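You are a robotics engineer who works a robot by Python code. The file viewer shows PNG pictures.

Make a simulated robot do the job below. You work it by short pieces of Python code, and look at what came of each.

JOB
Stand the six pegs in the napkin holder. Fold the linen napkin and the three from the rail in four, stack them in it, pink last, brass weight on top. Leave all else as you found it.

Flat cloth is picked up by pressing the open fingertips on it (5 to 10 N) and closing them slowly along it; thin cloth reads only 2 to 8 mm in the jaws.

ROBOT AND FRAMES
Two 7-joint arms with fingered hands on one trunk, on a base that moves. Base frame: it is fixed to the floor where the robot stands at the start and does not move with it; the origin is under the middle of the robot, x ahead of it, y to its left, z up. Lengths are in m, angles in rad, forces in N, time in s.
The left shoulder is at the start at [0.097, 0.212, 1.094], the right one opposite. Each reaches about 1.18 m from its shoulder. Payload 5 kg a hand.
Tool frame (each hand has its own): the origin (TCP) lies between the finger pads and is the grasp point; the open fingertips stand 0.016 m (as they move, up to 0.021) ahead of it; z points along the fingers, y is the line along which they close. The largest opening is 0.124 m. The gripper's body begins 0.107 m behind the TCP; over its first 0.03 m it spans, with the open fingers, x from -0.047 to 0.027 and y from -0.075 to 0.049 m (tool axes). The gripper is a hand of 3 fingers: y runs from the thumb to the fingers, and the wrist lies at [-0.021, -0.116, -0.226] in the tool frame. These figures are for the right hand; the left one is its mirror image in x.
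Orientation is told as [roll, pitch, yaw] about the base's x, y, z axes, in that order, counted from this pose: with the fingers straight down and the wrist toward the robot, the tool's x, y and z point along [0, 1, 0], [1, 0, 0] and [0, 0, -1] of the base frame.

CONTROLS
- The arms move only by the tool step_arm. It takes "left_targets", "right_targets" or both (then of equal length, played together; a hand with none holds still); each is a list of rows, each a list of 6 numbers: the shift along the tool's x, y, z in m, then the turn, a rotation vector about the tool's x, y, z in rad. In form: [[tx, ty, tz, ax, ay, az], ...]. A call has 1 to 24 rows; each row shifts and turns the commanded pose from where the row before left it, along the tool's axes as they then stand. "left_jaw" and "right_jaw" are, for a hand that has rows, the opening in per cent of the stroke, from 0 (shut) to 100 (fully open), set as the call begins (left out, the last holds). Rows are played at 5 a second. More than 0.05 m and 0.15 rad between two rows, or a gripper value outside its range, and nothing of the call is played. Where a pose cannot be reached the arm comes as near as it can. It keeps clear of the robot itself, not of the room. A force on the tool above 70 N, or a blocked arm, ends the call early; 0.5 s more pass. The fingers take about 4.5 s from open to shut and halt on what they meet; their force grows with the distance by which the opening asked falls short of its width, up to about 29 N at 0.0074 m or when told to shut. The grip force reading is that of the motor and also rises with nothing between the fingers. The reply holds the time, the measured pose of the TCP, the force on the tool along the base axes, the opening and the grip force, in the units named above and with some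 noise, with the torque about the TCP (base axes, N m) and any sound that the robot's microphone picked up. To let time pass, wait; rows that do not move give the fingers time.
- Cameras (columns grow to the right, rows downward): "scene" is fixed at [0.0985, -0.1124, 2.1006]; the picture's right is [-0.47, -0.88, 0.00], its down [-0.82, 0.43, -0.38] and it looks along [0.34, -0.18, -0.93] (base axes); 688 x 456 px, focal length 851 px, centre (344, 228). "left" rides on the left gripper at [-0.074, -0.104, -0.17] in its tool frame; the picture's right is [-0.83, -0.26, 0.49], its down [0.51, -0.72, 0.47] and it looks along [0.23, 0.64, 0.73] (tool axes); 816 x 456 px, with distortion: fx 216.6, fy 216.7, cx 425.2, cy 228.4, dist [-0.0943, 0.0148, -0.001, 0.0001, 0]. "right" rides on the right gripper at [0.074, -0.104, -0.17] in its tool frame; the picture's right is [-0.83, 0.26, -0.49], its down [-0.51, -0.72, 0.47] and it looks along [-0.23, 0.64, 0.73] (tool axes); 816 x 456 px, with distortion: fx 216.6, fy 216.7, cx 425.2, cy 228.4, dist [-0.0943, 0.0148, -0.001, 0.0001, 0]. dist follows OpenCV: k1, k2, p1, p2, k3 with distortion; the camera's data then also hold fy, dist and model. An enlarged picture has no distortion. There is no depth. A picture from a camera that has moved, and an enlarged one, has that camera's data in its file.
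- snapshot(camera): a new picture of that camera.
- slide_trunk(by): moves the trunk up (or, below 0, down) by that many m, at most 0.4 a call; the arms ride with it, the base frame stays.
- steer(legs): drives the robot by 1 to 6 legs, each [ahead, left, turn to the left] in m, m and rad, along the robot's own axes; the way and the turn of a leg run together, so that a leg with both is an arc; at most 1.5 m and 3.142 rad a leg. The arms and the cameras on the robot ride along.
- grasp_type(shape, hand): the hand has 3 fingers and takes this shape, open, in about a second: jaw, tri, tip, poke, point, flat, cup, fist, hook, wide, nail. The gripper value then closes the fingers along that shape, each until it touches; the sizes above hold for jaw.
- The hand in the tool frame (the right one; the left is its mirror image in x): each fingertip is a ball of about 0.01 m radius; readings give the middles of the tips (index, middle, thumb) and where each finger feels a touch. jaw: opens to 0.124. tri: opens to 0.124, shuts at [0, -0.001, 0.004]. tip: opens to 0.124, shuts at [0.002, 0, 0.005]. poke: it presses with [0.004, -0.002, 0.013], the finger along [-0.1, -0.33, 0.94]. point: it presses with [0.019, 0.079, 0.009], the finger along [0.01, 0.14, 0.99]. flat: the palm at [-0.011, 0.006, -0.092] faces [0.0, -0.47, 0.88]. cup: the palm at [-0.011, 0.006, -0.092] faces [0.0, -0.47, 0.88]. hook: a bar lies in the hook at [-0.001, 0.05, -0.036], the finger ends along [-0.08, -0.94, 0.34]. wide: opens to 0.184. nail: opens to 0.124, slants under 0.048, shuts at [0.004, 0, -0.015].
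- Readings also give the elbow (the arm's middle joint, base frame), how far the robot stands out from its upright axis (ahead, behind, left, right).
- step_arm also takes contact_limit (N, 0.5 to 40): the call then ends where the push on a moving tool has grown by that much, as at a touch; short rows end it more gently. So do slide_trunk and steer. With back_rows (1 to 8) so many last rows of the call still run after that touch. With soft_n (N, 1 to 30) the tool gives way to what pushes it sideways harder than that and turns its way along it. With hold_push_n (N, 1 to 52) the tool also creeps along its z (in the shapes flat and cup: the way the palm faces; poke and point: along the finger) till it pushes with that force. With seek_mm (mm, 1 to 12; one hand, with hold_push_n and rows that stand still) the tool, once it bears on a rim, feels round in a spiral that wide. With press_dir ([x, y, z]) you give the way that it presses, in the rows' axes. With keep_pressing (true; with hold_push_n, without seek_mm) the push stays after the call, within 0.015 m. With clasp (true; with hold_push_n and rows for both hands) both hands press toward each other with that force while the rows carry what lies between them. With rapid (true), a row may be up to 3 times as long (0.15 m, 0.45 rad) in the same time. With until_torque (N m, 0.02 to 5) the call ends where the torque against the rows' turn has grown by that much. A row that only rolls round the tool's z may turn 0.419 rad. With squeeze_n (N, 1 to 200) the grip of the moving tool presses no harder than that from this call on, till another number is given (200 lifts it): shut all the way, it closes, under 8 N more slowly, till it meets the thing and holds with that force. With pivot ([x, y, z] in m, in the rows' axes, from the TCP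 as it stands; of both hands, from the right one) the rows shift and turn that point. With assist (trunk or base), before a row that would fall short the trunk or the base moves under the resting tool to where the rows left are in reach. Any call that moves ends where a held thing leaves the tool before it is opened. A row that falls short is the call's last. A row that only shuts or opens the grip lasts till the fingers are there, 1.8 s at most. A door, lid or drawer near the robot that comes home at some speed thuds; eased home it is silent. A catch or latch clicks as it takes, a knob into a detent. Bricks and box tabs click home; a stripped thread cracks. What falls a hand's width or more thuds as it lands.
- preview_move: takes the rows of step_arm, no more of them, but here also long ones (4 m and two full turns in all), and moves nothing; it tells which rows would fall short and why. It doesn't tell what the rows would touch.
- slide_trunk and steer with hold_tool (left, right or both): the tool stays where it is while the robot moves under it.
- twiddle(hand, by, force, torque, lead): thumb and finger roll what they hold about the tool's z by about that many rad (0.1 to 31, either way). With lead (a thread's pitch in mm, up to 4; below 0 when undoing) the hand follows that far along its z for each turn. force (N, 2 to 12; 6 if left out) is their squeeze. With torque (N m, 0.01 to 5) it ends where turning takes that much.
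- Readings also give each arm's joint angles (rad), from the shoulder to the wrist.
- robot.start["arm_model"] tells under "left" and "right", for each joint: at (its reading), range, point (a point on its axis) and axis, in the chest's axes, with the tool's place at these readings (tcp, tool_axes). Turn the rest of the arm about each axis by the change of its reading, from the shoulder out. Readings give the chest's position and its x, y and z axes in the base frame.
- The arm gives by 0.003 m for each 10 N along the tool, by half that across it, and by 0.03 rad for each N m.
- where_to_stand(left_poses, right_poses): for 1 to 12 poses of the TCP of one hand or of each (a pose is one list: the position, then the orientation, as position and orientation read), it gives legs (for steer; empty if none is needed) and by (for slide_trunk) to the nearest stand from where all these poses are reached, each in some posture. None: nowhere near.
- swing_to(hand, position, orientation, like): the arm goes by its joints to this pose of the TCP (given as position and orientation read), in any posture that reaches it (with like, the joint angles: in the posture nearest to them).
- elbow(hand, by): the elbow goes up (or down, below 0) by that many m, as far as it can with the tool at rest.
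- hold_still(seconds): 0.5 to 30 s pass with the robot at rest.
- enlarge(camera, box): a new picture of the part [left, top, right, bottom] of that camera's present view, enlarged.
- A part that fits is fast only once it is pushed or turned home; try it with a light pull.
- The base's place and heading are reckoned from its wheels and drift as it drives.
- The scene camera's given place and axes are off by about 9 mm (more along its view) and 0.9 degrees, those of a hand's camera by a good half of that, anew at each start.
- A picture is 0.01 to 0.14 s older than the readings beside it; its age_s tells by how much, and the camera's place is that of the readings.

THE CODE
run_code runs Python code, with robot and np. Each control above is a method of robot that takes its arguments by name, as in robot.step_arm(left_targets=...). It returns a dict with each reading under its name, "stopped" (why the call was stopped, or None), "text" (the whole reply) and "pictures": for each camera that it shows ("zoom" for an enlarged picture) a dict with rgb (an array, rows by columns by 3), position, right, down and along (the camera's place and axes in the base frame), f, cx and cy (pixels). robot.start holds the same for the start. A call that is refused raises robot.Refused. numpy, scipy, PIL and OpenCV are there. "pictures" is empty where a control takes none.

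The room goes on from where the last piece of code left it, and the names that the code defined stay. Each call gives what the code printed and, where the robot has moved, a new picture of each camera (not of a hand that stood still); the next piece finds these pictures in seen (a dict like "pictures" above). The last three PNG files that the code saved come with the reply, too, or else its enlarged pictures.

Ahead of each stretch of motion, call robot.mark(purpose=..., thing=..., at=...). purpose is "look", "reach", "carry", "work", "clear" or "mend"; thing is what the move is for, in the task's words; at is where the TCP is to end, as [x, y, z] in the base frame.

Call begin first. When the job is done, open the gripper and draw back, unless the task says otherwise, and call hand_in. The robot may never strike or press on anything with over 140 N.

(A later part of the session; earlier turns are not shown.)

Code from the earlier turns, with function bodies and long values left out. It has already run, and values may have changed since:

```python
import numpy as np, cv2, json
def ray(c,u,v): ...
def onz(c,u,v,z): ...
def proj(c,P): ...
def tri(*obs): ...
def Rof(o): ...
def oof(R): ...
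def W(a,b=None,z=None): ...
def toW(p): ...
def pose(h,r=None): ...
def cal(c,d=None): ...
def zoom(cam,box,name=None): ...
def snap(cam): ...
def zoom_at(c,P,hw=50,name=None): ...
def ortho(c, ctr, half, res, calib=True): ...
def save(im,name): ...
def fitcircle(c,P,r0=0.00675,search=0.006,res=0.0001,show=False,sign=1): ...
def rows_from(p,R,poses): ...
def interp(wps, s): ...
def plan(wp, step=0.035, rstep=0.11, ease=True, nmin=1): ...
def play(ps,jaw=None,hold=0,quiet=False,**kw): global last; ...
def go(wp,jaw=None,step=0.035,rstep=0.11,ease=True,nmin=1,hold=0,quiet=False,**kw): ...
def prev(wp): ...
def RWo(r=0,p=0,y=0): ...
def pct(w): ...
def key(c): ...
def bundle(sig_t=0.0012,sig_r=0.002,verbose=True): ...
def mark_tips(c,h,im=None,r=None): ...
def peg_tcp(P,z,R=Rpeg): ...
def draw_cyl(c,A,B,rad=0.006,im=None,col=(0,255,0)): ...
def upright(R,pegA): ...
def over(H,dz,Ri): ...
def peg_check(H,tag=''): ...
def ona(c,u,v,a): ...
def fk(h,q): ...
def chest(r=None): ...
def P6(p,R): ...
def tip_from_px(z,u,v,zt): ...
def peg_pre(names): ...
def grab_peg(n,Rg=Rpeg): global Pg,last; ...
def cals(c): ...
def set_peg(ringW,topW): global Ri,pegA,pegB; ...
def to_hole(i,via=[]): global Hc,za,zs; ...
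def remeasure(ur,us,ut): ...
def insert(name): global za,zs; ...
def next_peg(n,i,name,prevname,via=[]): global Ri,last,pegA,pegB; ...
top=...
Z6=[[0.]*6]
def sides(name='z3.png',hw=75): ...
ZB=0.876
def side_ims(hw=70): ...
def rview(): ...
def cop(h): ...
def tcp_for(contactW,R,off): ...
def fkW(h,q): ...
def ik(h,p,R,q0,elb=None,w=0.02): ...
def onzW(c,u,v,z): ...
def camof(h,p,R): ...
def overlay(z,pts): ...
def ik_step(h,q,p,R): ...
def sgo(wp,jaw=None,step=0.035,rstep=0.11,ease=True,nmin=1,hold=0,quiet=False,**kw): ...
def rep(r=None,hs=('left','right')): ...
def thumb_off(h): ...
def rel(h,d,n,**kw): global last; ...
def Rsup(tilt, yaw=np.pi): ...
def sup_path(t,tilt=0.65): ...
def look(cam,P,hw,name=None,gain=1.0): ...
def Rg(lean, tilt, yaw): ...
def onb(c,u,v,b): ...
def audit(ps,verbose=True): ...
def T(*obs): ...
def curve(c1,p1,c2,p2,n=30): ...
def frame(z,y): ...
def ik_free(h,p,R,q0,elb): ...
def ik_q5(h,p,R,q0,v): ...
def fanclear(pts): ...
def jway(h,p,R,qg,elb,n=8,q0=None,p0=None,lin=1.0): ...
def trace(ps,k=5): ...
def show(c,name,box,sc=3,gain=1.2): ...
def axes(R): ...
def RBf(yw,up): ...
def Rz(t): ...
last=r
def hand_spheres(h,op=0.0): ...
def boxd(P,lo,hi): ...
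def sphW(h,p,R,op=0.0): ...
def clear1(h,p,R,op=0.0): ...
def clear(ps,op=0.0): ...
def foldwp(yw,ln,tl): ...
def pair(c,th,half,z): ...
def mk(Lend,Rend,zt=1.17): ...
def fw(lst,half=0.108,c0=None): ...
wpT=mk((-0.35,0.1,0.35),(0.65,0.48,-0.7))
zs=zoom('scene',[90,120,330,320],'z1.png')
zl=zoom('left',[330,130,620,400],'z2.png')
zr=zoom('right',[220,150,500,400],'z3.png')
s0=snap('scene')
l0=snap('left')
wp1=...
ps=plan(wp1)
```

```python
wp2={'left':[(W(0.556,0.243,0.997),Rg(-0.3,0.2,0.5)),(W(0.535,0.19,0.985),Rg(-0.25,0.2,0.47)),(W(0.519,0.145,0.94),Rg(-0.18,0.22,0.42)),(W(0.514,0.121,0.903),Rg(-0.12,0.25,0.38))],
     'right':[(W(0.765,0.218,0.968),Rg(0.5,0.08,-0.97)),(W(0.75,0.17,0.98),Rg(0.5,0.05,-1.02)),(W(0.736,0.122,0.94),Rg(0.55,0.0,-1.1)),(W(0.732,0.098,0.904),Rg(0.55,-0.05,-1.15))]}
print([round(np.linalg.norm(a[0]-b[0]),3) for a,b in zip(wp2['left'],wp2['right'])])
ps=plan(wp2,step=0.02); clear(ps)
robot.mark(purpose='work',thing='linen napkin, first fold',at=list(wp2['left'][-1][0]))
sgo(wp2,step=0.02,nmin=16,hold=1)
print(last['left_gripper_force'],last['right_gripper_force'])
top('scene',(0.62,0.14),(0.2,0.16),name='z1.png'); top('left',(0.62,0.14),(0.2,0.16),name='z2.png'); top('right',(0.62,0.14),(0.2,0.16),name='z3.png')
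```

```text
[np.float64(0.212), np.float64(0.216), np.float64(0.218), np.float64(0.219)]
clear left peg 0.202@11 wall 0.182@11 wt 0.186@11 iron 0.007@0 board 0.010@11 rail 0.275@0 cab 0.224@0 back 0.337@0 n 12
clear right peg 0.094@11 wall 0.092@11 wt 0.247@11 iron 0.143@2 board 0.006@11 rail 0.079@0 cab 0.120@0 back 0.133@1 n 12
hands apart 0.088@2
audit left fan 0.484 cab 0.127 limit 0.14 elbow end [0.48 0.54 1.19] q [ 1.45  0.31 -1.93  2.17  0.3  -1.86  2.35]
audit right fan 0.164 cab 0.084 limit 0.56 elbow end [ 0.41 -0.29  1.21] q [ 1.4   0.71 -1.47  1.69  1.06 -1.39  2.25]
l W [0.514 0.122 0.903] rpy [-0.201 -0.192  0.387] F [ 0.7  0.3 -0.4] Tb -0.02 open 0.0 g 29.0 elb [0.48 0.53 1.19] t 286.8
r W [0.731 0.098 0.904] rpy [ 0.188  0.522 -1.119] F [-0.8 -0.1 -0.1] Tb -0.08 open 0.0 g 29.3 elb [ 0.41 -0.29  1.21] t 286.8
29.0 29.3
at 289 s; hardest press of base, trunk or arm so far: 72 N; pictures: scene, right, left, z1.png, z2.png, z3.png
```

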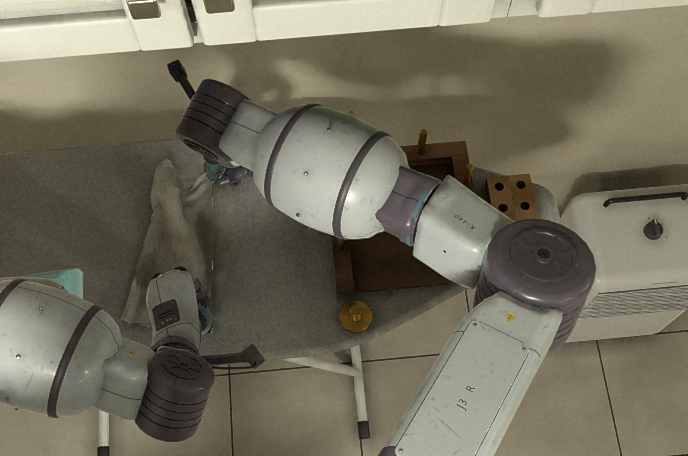

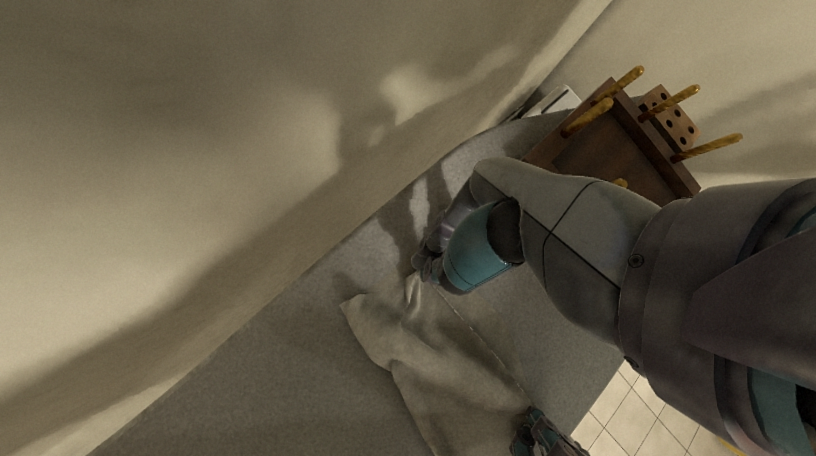

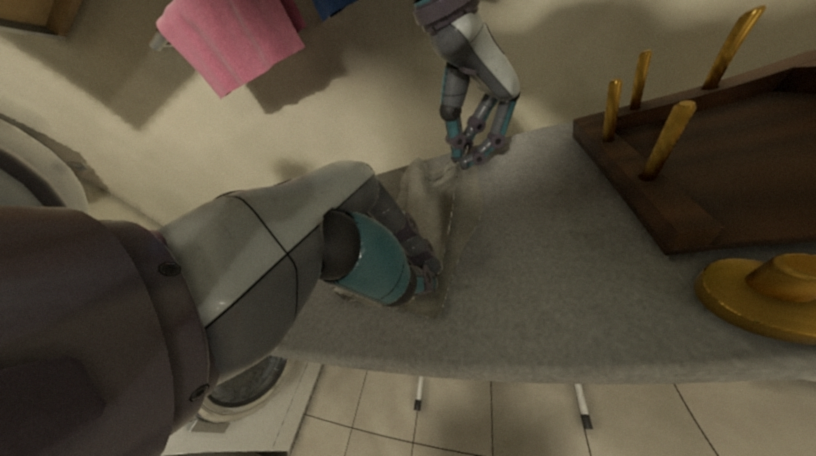

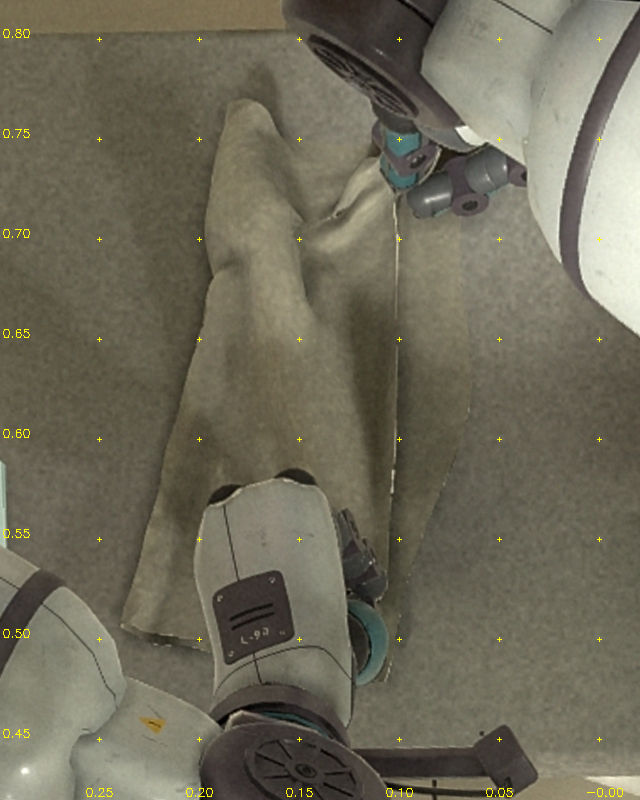

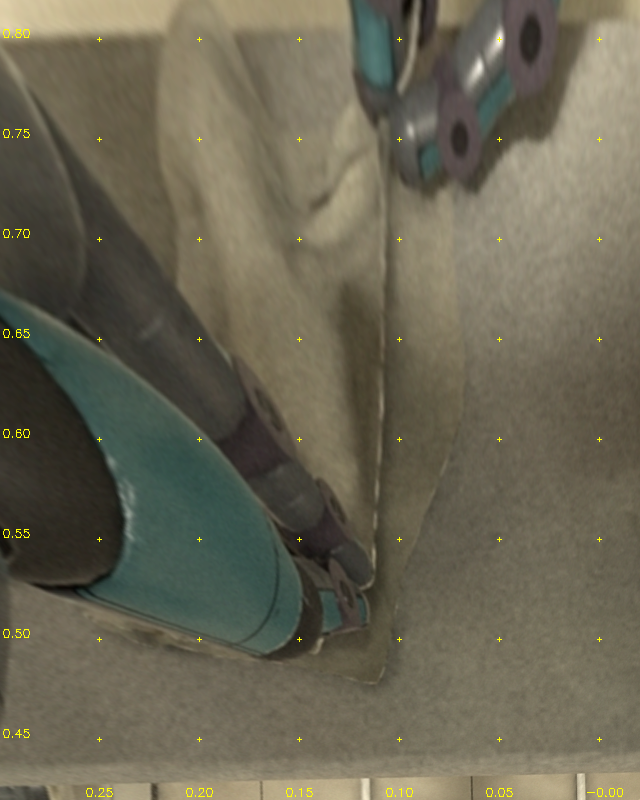

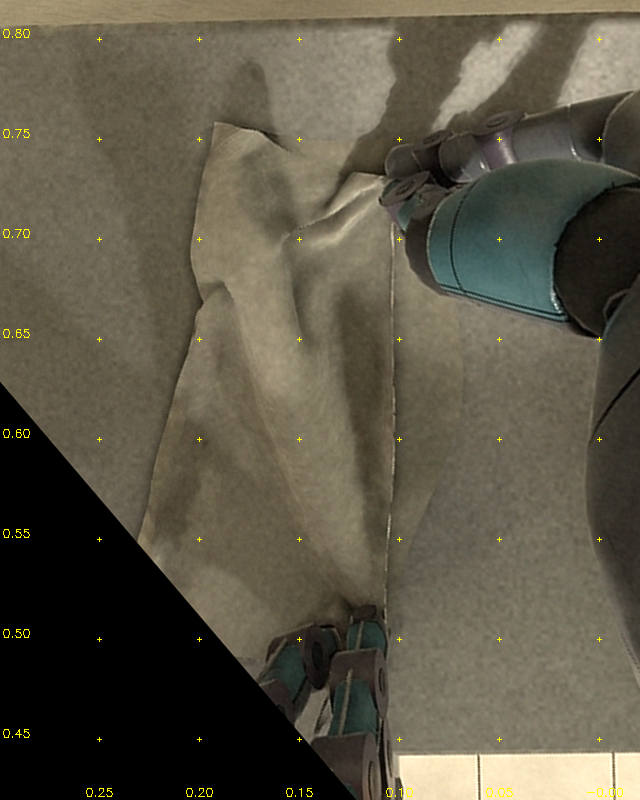

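```python
zr=zoom('right',[320,220,480,380],'z1.png'); zl=zoom('left',[390,110,530,230],'z2.png'); zs=zoom('scene',[135,140,265,240],'z3.png')
```

```text
at 290 s; hardest press of base, trunk or arm so far: 72 N; pictures: z1.png, z2.png, z3.png
```

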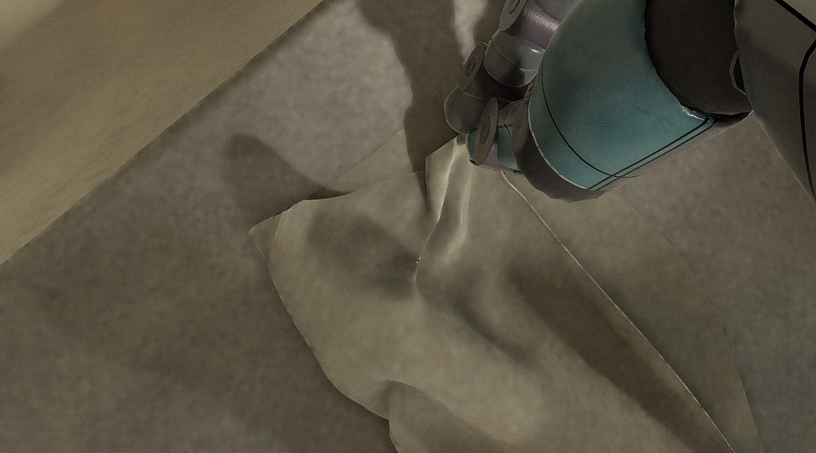

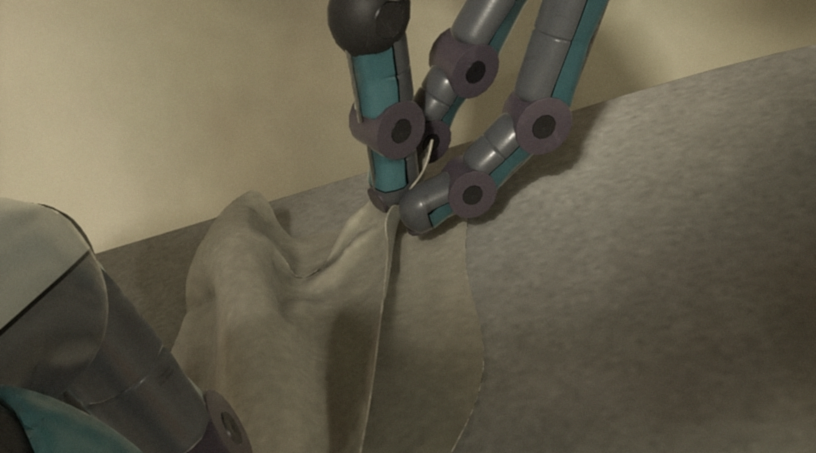

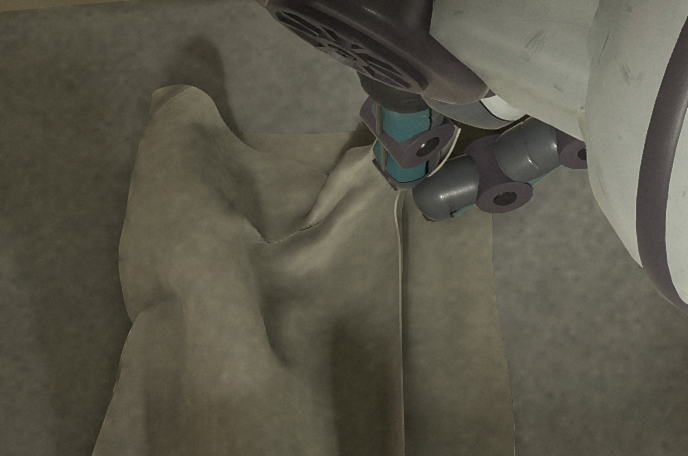

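```python
wp3={'left':[(W(0.517,0.118,0.901),Rg(-0.1,0.25,0.38))],'right':[(W(0.735,0.072,0.902),Rg(0.55,-0.05,-1.25))]}
clear(plan(wp3))
robot.mark(purpose='work',thing='linen napkin, first fold',at=list(wp3['right'][-1][0]))
sgo(wp3,nmin=5)
top('scene',(0.62,0.14),(0.2,0.16),name='z1.png'); zl=zoom('left',[390,110,530,230],'z2.png'); top('right',(0.62,0.14),(0.2,0.16),name='z3.png')
```

```text
clear left peg 0.198@0 wall 0.177@0 wt 0.181@0 iron 0.117@0 board 0.009@0 rail 0.363@0 cab 0.334@0 back 0.383@0 n 1
clear right peg 0.076@0 wall 0.069@0 wt 0.236@0 iron 0.221@0 board 0.004@0 rail 0.119@0 cab 0.191@0 back 0.132@0 n 1
hands apart 0.151@0
audit left fan 0.479 cab 0.152 limit 0.14 elbow end [0.48 0.53 1.19] q [ 1.45  0.3  -1.93  2.15  0.32 -1.87  2.35]
audit right fan 0.157 cab 0.134 limit 0.58 elbow end [ 0.41 -0.29  1.21] q [ 1.4   0.72 -1.46  1.66  1.11 -1.43  2.27]
l W [0.518 0.118 0.901] rpy [-0.194 -0.195  0.386] F [ 1.3  0.1 -0.1] Tb -0.00 open 0.0 g 29.3 elb [0.48 0.53 1.19] t 291.2
r W [0.735 0.072 0.902] rpy [ 0.134  0.538 -1.227] F [-1.4 -0.1 -0.1] Tb -0.04 open 0.0 g 29.0 elb [ 0.41 -0.29  1.21] t 291.2
at 291 s; hardest press of base, trunk or arm so far: 72 N; pictures: scene, right, left, z1.png, z2.png, z3.png
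```

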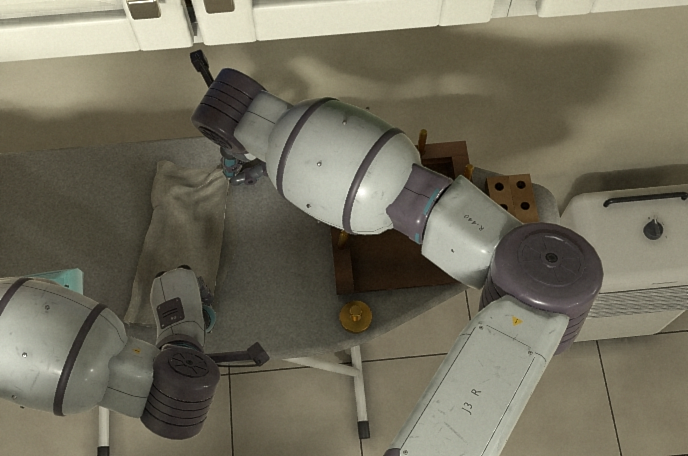

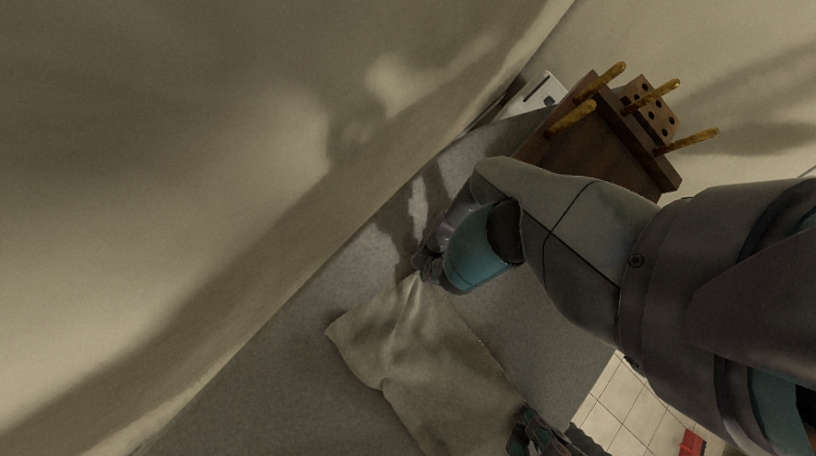

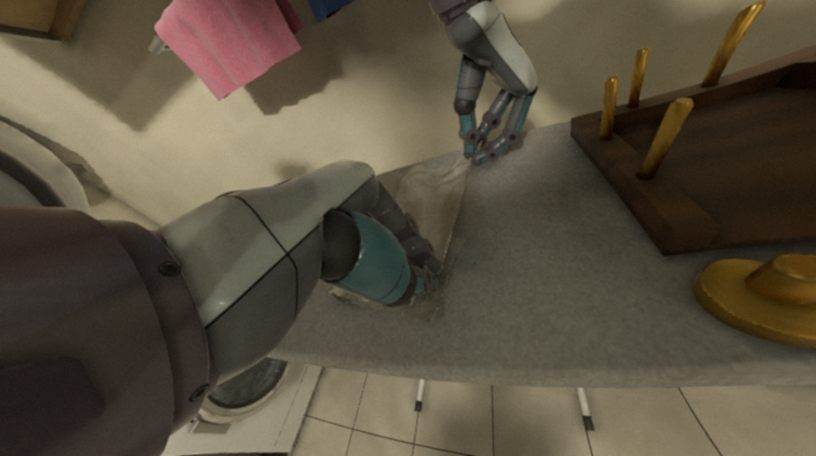

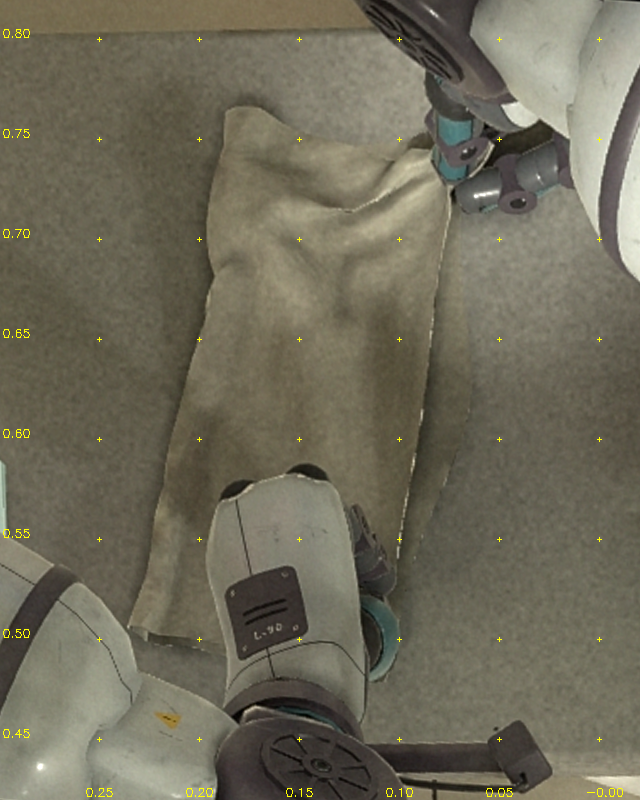

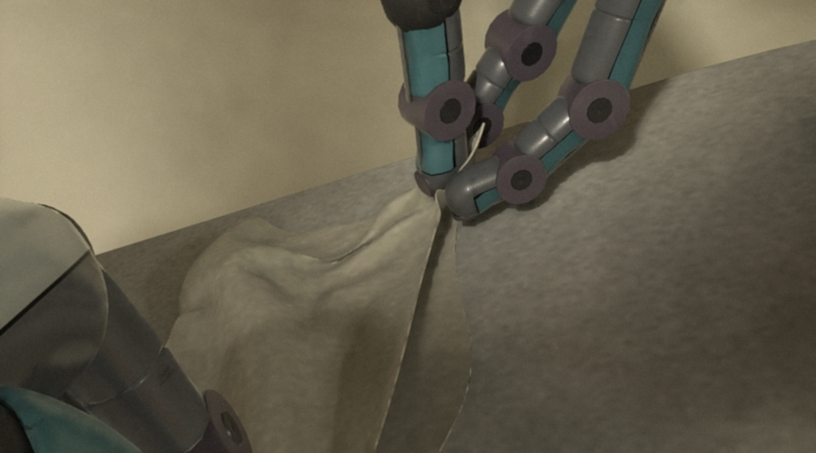

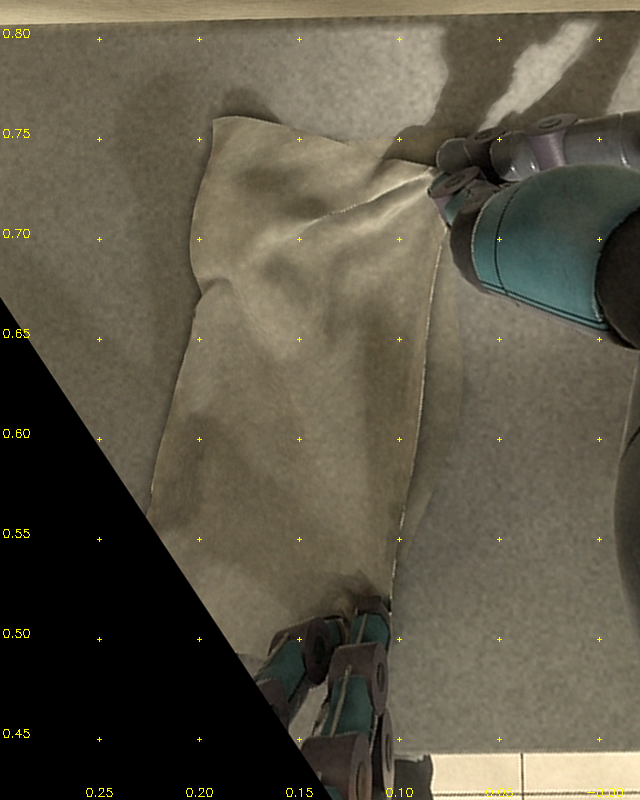

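```python
robot.mark(purpose='clear',thing='linen napkin, first fold',at=list(W(0.74,0.06,0.965)))
wp={'left':[(W(0.518,0.118,0.904),Rg(-0.1,0.25,0.38)),(W(0.514,0.116,0.912),Rg(-0.1,0.25,0.38))],
    'right':[(W(0.735,0.072,0.906),Rg(0.55,-0.05,-1.25)),(W(0.737,0.069,0.915),Rg(0.5,-0.05,-1.25))]}
go(wp,jaw={'left':pct(0.05),'right':pct(0.05)},nmin=8,ease=False)
wp={'left':[(W(0.505,0.112,0.94),Rg(-0.12,0.2,0.33)),(W(0.51,0.13,0.975),Rg(-0.2,0.1,0.2))],
    'right':[(W(0.742,0.06,0.94),Rg(0.45,-0.05,-1.2)),(W(0.735,0.055,0.975),Rg(0.4,0.0,-1.0))]}
sgo(wp,nmin=5)
top('scene',(0.62,0.14),(0.2,0.16),name='z1.png'); top('left',(0.62,0.14),(0.2,0.16),name='z2.png'); top('right',(0.62,0.14),(0.2,0.16),name='z3.png')
```

```text
l W [0.514 0.116 0.912] rpy [-0.185 -0.199  0.384] F [-0.2  0.   0.1] Tb -0.03 open 0.051 g 0.0 elb [0.48 0.53 1.19] t 293.1
r W [0.736 0.068 0.915] rpy [ 0.12   0.491 -1.236] F [-0.1 -0.  -0.4] Tb -0.03 open 0.0496 g 0.1 elb [ 0.41 -0.29  1.22] t 293.1
audit left fan 0.476 cab 0.108 limit 0.13 elbow end [0.48 0.6  1.25] q [ 1.56  0.45 -1.81  2.3   0.48 -1.66  2.16]
audit right fan 0.150 cab 0.091 limit 0.49 elbow end [ 0.4  -0.31  1.25] q [ 1.5   0.78 -1.48  1.82  0.97 -1.48  2.14]
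l W [0.511 0.13  0.976] rpy [-0.216 -0.058  0.197] F [ 0.2  0.1 -0.1] Tb -0.00 open 0.051 g 0.1 elb [0.48 0.6  1.25] t 294.7
r W [0.736 0.055 0.976] rpy [ 0.224  0.328 -0.962] F [-0.1 -0.4 -0.3] Tb -0.04 open 0.0496 g 0.0 elb [ 0.4  -0.31  1.26] t 294.7
at 295 s; hardest press of base, trunk or arm so far: 72 N; pictures: scene, right, left, z1.png, z2.png, z3.png
```

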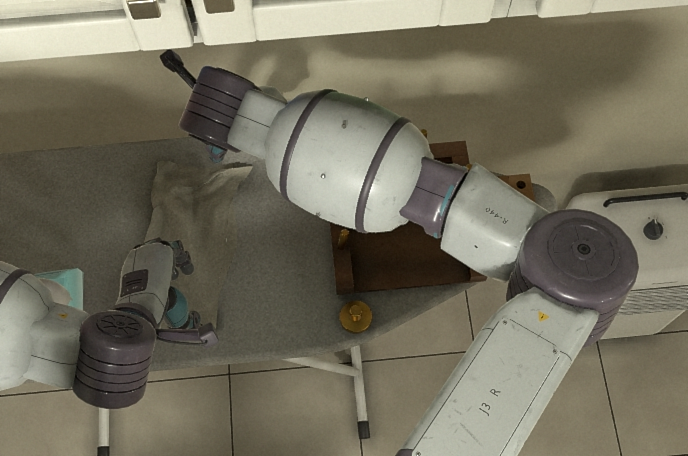

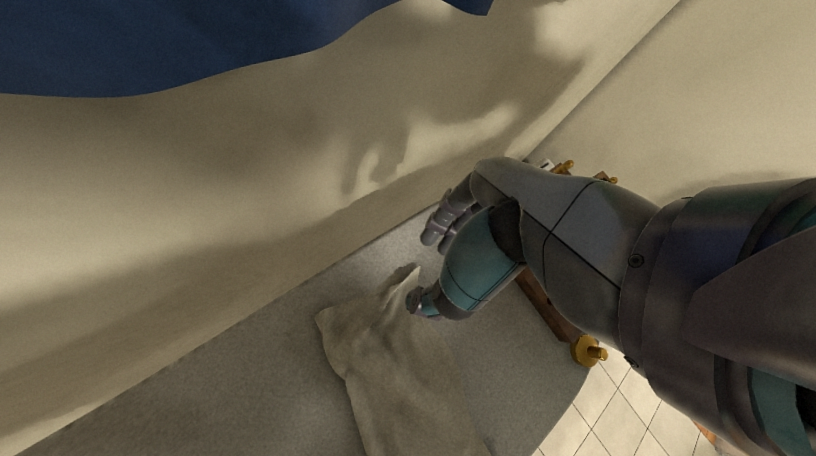

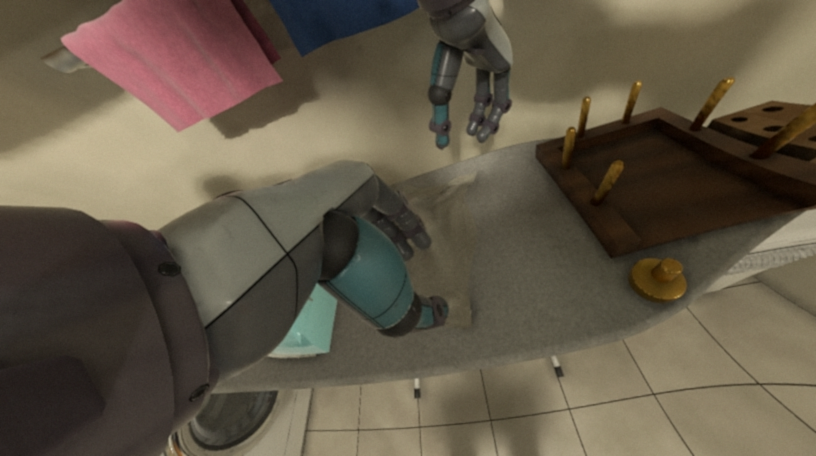

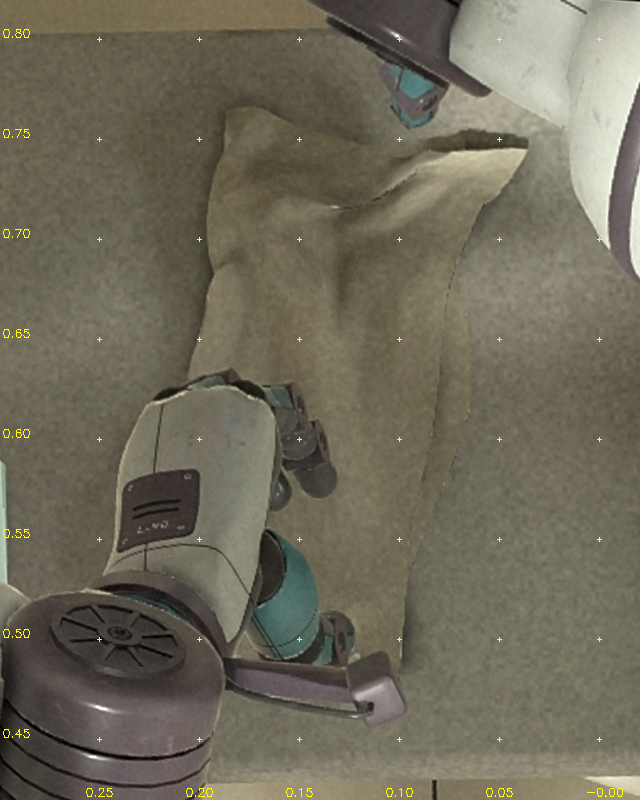

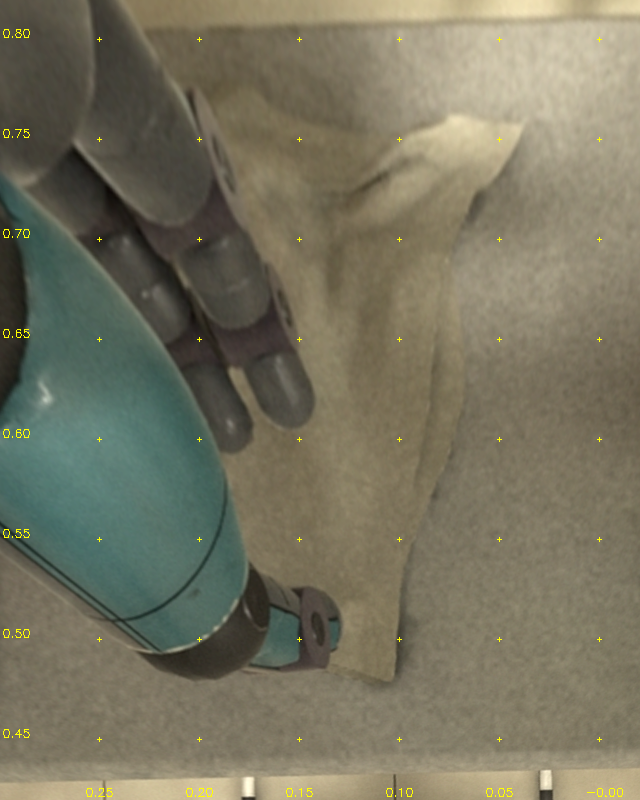

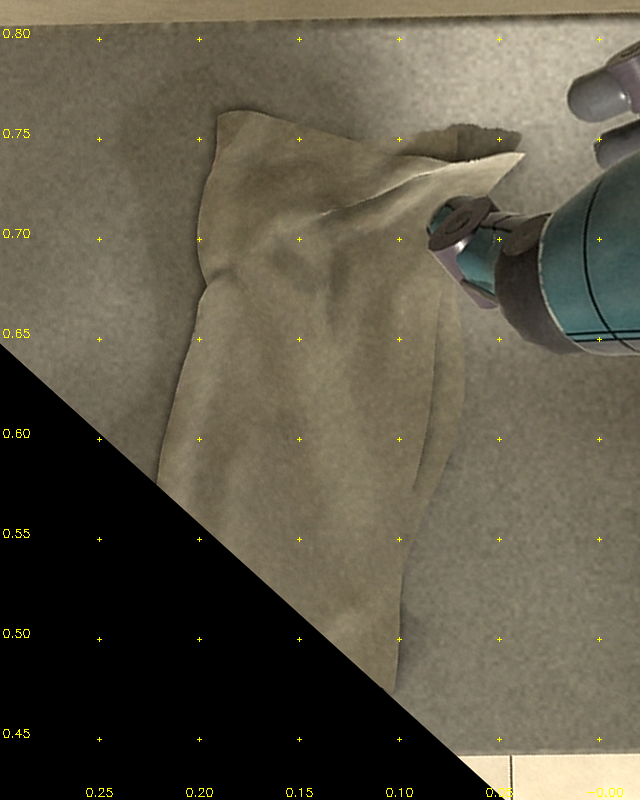

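```python
from scipy.optimize import brentq
tipsR=np.array(last['right_fingertips']); print(tipsR, np.array(last['left_fingertips']))
def lvl(tips,ln,yw):
    f=lambda tl:(Rg(ln,tl,yw)@(tips[0]-tips[1]))[2]
    return brentq(f,-0.8,0.8)
tl=lvl(tipsR,0.25,-1.25); RS=Rg(0.25,tl,-1.25); print(tl,[np.round(toW(RS@t)-toW(np.zeros(3)),4) for t in tipsR])
off=RS@((tipsR[0]+tipsR[1])/2)
pc=W(0.735,0.158,ZB+0.0105+0.004)-off
print(toW(pc))
wp={'right':[(pc+np.array([0,0,0.045]),RS),(pc+np.array([0,0,0.012]),RS)],'left':[(W(0.53,0.19,1.0),Rg(-0.3,0.05,0.0)),(W(0.535,0.2,1.01),Rg(-0.3,0.0,-0.1))]}
ps=plan(wp); audit(ps); clear(ps,0.05)
```

```text
[[ 0.008  0.035  0.005]
 [-0.017  0.035  0.005]
 [ 0.    -0.035  0.004]] [[-0.008  0.035  0.004]
 [ 0.016  0.035  0.005]
 [ 0.    -0.036  0.002]]
-0.08202132987657698 [array([ 0.018, -0.029, -0.014]), array([-0.006, -0.036, -0.014]), array([-0.011,  0.034,  0.005])]
[0.729 0.191 0.904]
audit right fan 0.170 cab 0.088 limit 0.23 elbow end [ 0.48 -0.15  1.22] q [ 1.48  0.39 -1.54  1.53  1.03 -1.76  2.41]
audit left fan 0.531 cab 0.104 limit 0.14 elbow end [0.41 0.73 1.31] q [ 1.68  0.78 -1.84  2.36  0.53 -1.16  1.84]
clear right peg 0.109@0 wall 0.107@0 wt 0.266@0 iron 0.109@5 board 0.016@5 rail 0.093@3 cab 0.127@0 back 0.133@4 n 6
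clear left peg 0.214@0 wall 0.213@0 wt 0.220@0 iron 0.072@4 board 0.086@0 rail 0.263@5 cab 0.202@5 back 0.341@5 n 6
hands apart 0.047@5
at 295 s; hardest press of base, trunk or arm so far: 72 N; pictures: none, as the robot has not moved
```

```python
robot.mark(purpose='work',thing='linen napkin, smooth the top layer to even the corners',at=list(pc+W(0,0.025,0)-W(0,0,0)))
sgo(wp,nmin=7)
def dW(a,b,z): return W(a,b,z)-W(0,0,0)
def rowsW(h,d,n):
    R=pose(h)[1]; v=R.T@dW(*d)/n
    return [[*map(float,v),0.0,0.0,0.0]]*n
def downdir(h): return [float(x) for x in pose(h)[1].T@np.array([0,0,-1.0])]
r=robot.step_arm(right_targets=rowsW('right',(0,0,-0.02),8),contact_limit=2.0); last=r
print(r['stopped'],toW(pose('right')[0]),r['right_contact_force'])
r=robot.step_arm(right_targets=Z6*2+rowsW('right',(0,0.026,0),7),hold_push_n=3,press_dir=downdir('right')); last=r
print(r['stopped'],toW(pose('right')[0]),r['right_contact_force'])
top('scene',(0.62,0.14),(0.2,0.16),name='z1.png'); top('left',(0.62,0.14),(0.2,0.16),name='z2.png'); top('right',(0.62,0.14),(0.2,0.16),name='z3.png')
```

```text
audit right fan 0.167 cab 0.088 limit 0.23 elbow end [ 0.48 -0.15  1.22] q [ 1.48  0.39 -1.54  1.53  1.03 -1.76  2.41]
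audit left fan 0.529 cab 0.104 limit 0.14 elbow end [0.41 0.73 1.31] q [ 1.68  0.78 -1.84  2.36  0.53 -1.16  1.84]
r W [0.728 0.192 0.916] rpy [-0.001  0.267 -1.259] F [ 0.   0.  -0.4] Tb -0.02 open 0.0496 g 0.1 elb [ 0.48 -0.15  1.22] t 296.7
l W [0.535 0.201 1.01 ] rpy [-0.297 -0.032 -0.094] F [-0.1  0.2  0. ] Tb -0.04 open 0.051 g 0.1 elb [0.41 0.73 1.3 ] t 296.7
stopped in row 8 (right hand): the force on the tool changed by as much as was asked; the commanded pose now lies on the row's line, as far along as the tool got [0.728 0.191 0.901] [-0.5, 0.3, 1.2]
None [0.728 0.216 0.902] [-1.0, -0.9, 2.4]
at 301 s; hardest press of base, trunk or arm so far: 72 N; pictures: scene, right, left, z1.png, z2.png, z3.png
```

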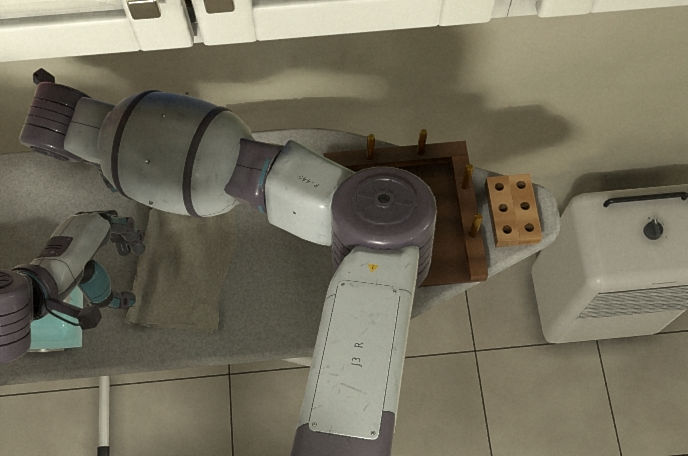

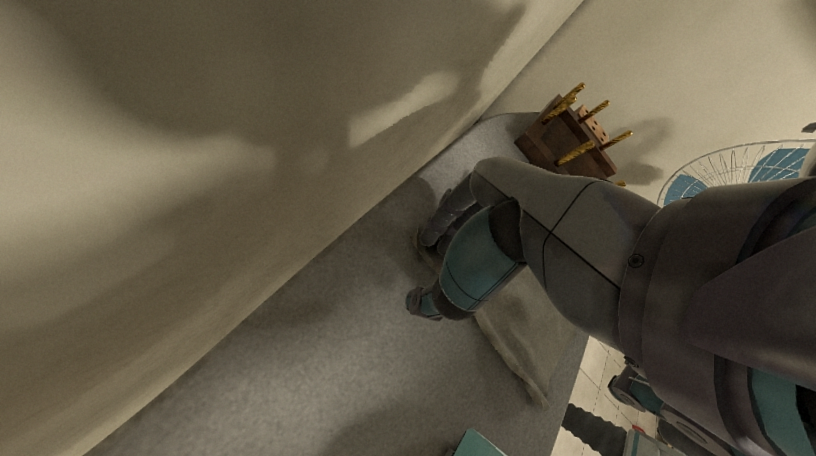

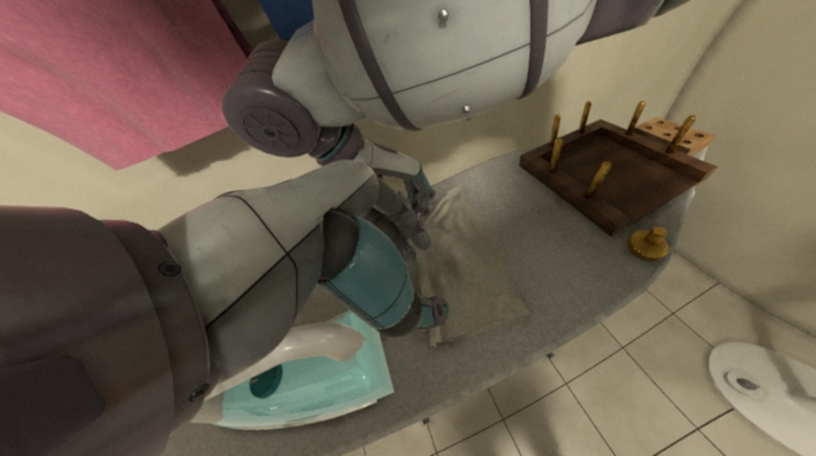

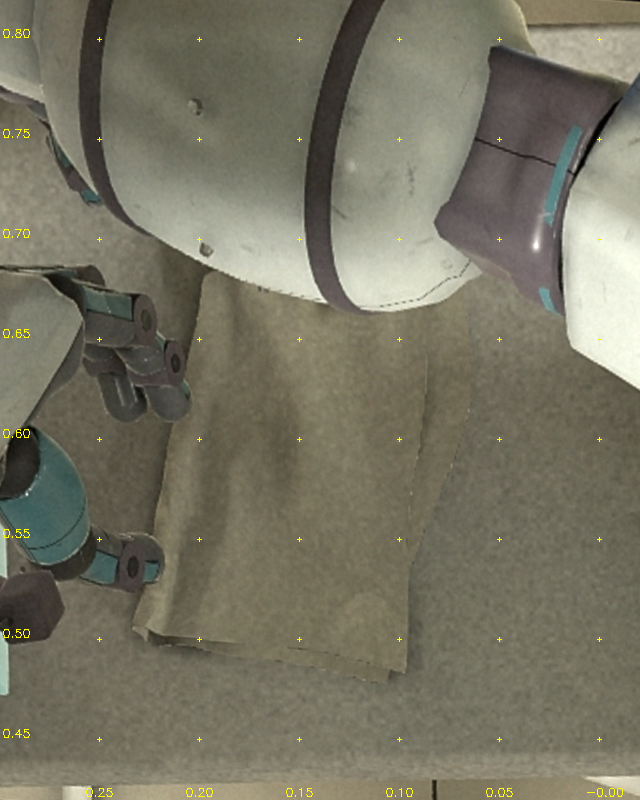

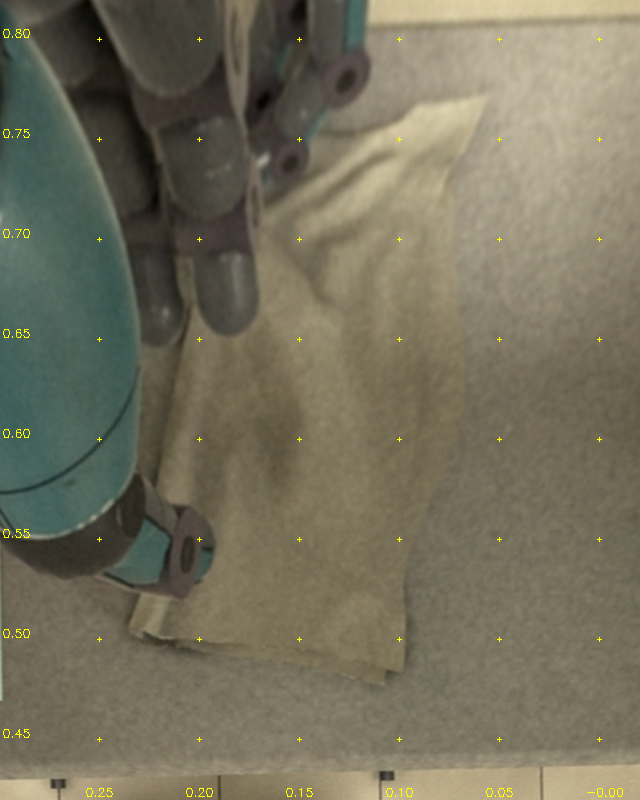

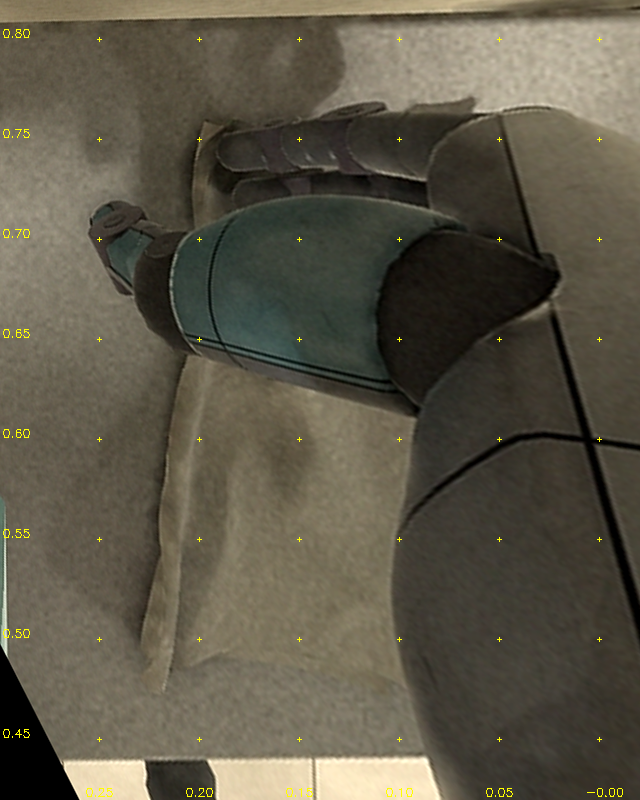

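```python
def qpair(a,b,z,half,ln,tl,psi=0.0,tl2=None):
    pl,pr_=pair((a,b),psi,half,z)
    return (pl,Rz(psi)@Rg(-ln,tl,0)),(pr_,Rz(psi)@Rg(ln,tl if tl2 is None else tl2,0))
def qwp(lst):
    wp={'left':[],'right':[]}
    for x in lst:
        L,R=qpair(*x); wp['left'].append(L); wp['right'].append(R)
    return wp
lst=[(0.62,0.14,0.97,0.048,0.3,0.05,-0.12),(0.61,0.14,0.895,0.048,0.3,0.07,-0.12),(0.61,0.14,1.05,0.048,0.3,0.1,-0.12),(0.63,0.05,1.11,0.048,0.3,0.2,-0.08),(0.69,-0.19,1.11,0.048,0.3,0.3,0),(0.69,-0.19,1.01,0.048,0.3,0.3,0),(0.575,-0.19,0.915,0.048,0.3,0.6,0)]
wp=qwp(lst); ps=plan(wp); audit(ps); clear(ps); trace(ps,4)
```

```text
audit left fan 0.298 cab 0.008 limit 0.16 elbow end [0.49 0.33 1.2 ] q [ 1.48 -0.13 -2.06  1.71 -0.06 -1.6   2.24]
audit right fan -0.048 cab 0.088 limit 0.15 elbow end [ 0.08 -0.48  1.33] q [ 1.02  1.56 -1.62  2.   -1.27 -0.53  2.85]
clear left peg 0.004@35 wall 0.015@35 wt 0.018@35 iron 0.015@13 board 0.017@12 rail 0.128@27 cab 0.094@27 back 0.212@28 n 36
clear right peg 0.007@35 wall 0.015@35 wt 0.115@35 iron 0.092@2 board 0.011@0 rail 0.129@0 cab 0.095@27 back 0.147@0 n 36
hands apart -0.034@3
l [0.54 0.2  1.01] [ 1.67  0.77 -1.83  2.35  0.53 -1.16  1.83] [[0.41, 0.73, 1.3], [0.43, 0.3, 1.21]]
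l [0.57 0.19 0.99] [ 1.66  0.75 -1.84  2.26  0.53 -1.09  1.8 ] [[0.41, 0.72, 1.3], [0.46, 0.29, 1.2]]
l [0.61 0.19 0.98] [ 1.65  0.73 -1.84  2.17  0.54 -1.03  1.76] [[0.42, 0.71, 1.3], [0.49, 0.29, 1.18]]
l [0.62 0.19 0.91] [ 1.55  0.7  -1.87  2.08  0.39 -0.96  1.79] [[0.42, 0.7, 1.25], [0.5, 0.29, 1.11]]
l [0.62 0.19 1.02] [ 1.7   0.74 -1.82  2.19  0.55 -1.04  1.75] [[0.42, 0.72, 1.31], [0.49, 0.29, 1.21]]
l [0.63 0.1  1.11] [ 1.79  0.55 -1.73  2.17  0.59 -1.23  1.84] [[0.47, 0.64, 1.35], [0.49, 0.2, 1.29]]
l [ 0.66 -0.03  1.11] [ 1.77  0.24 -1.71  1.93  0.55 -1.32  1.91] [[0.52, 0.5, 1.34], [0.5, 0.06, 1.28]]
l [ 0.69 -0.14  1.09] [ 1.73 -0.01 -1.73  1.65  0.49 -1.33  1.94] [[0.52, 0.38, 1.32], [0.52, -0.06, 1.25]]
l [ 0.64 -0.14  0.97] [ 1.58 -0.05 -1.9   1.68  0.19 -1.41  2.12] [[0.51, 0.36, 1.25], [0.45, -0.06, 1.11]]
l [ 0.57 -0.14  0.92] [ 1.48 -0.13 -2.06  1.71 -0.06 -1.6   2.24] [[0.49, 0.33, 1.2], [0.36, -0.06, 1.02]]
r [0.72 0.21 0.9 ] [ 1.46  0.37 -1.56  1.54  0.99 -1.74  2.4 ] [[0.48, -0.14, 1.21], [0.68, 0.25, 1.15]]
r [0.68 0.16 0.93] [ 1.5   0.6  -1.64  1.89  0.79 -1.56  2.21] [[0.45, -0.24, 1.24], [0.58, 0.17, 1.17]]
r [0.64 0.12 0.96] [ 1.53  0.84 -1.72  2.14  0.58 -1.29  1.96] [[0.38, -0.33, 1.26], [0.51, 0.08, 1.17]]
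r [0.61 0.09 0.91] [ 1.45  0.97 -1.79  2.19  0.32 -1.04  1.86] [[0.33, -0.38, 1.25], [0.47, 0.02, 1.11]]
r [0.6  0.09 1.02] [ 1.6   1.02 -1.73  2.32  0.49 -1.13  1.79] [[0.33, -0.39, 1.3], [0.46, 0.02, 1.21]]
r [0.63 0.01 1.11] [ 1.73  1.24 -1.68  2.34  0.63 -0.98  1.56] [[0.24, -0.45, 1.34], [0.46, -0.07, 1.29]]
r [ 0.66 -0.13  1.11] [ 1.76  1.45 -1.71  2.17  0.81 -0.65  1.2 ] [[0.14, -0.47, 1.35], [0.49, -0.21, 1.28]]
r [ 0.69 -0.24  1.09] [ 1.75  1.51 -1.76  1.95  1.13 -0.4   0.76] [[0.11, -0.48, 1.35], [0.52, -0.32, 1.25]]
r [ 0.64 -0.24  0.97] [ 1.27  1.54 -1.6   1.97 -0.34 -0.21  2.07] [[0.1, -0.48, 1.33], [0.45, -0.33, 1.11]]
r [ 0.58 -0.24  0.92] [ 1.02  1.56 -1.62  2.   -1.27 -0.53  2.85] [[0.08, -0.48, 1.33], [0.36, -0.33, 1.02]]
at 301 s; hardest press of base, trunk or arm so far: 72 N; pictures: none, as the robot has not moved
```

```python
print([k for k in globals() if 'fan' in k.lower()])
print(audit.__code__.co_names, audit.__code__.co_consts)
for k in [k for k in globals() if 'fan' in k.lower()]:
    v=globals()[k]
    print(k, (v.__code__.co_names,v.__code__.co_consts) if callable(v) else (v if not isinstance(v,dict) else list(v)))
zf1=zoom('right',[640,100,816,230],'z1.png'); zf2=zoom('left',[660,300,816,450],'z2.png')
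```

```text
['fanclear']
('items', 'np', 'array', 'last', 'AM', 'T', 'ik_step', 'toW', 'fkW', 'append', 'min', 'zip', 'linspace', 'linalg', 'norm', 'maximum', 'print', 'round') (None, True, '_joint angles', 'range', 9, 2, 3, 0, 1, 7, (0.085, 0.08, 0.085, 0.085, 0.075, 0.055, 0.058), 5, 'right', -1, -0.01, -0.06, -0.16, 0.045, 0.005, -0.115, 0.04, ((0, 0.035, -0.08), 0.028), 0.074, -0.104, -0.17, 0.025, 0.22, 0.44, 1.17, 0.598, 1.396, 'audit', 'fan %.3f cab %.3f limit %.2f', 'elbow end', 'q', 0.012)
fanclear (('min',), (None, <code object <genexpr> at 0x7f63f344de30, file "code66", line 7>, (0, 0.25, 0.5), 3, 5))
at 301 s; hardest press of base, trunk or arm so far: 72 N; pictures: z1.png, z2.png
```

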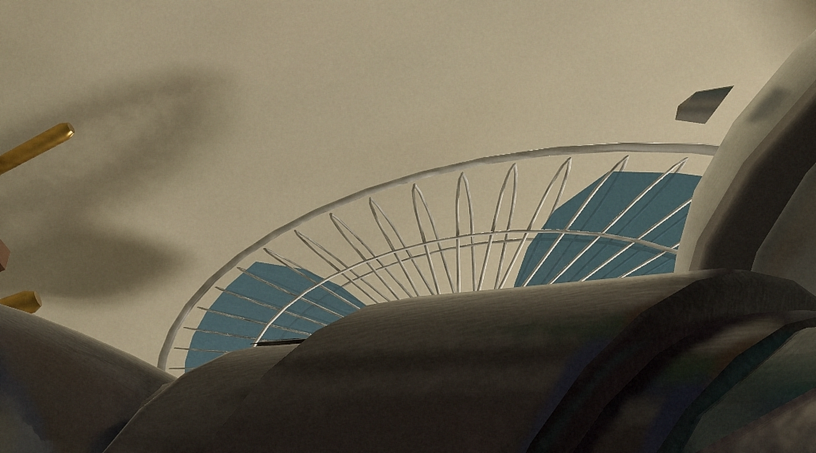

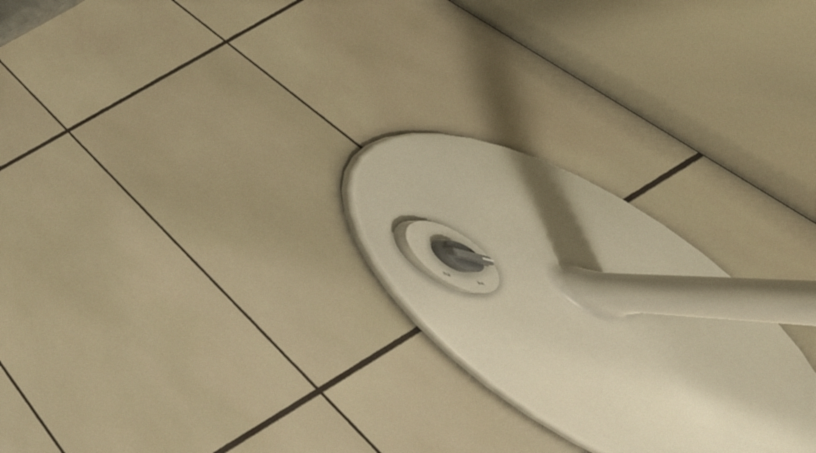

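```python
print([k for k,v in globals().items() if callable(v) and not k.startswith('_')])
print('pole',onzW(zf2,585,288,0.04))
cl=snap('left'); p,R=pose('left'); p0,R0=W(0.5205,0.2505,1.1198),Rg(-1.1,0,0)
M=R0@R.T; c0=dict(cl); c0['position']=p0+M@(np.array(cl['position'])-p)
for k in ('right','down','along'): c0[k]=M@np.array(cl[k])
print(toW(c0['position']))
obs=[(zf1,u,v) for u,v in [(160,368),(180,320),(225,268),(300,220),(400,178),(500,153),(600,143),(715,147)]]+[(c0,u,v) for u,v in [(643,435),(643,410),(660,386),(690,376),(740,382),(790,400),(815,414)]]
from scipy.optimize import least_squares
rays=[(toW(np.array(c['position'])),onb(c,u,v,-0.5)-toW(np.array(c['position']))) for c,u,v in obs]
def res(x):
    n=np.array([np.sin(x[4])*np.cos(x[5]),np.cos(x[4])*np.cos(x[5]),np.sin(x[5])]); o=[]
    for p_,d in rays:
        t=((x[:3]-p_)@n)/(d@n); o.append(np.linalg.norm(p_+t*d-x[:3])-x[3])
    return o+[0.02*x[5],0.002*x[4]]
f=least_squares(res,[0.0,-0.5,0.95,0.2,0,0]); print(f.x,np.round(f.fun,3))
print('hub',onb(c0,722,445,f.x[1]+0.06))
```

```text
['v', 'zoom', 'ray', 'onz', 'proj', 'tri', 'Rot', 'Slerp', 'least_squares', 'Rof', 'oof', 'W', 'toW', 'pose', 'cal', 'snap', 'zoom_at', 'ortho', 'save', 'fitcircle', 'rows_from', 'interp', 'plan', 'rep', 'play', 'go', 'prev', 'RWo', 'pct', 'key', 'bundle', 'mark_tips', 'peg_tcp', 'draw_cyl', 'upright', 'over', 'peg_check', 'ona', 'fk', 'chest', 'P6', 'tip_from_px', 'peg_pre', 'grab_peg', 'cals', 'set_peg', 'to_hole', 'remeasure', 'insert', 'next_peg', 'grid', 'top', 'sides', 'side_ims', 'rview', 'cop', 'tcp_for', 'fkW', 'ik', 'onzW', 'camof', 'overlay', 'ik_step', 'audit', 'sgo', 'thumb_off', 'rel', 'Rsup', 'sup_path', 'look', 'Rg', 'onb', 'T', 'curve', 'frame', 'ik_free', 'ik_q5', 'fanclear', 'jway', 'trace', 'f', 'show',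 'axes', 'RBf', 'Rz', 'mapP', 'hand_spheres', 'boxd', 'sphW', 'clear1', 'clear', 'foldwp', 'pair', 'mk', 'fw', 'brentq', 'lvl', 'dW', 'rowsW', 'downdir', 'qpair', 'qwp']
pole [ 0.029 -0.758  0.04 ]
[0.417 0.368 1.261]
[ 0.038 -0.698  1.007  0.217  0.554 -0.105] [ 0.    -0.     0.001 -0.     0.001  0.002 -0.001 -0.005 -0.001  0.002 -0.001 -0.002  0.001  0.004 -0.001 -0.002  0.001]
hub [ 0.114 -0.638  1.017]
at 301 s; hardest press of base, trunk or arm so far: 72 N; pictures: none, as the robot has not moved
```

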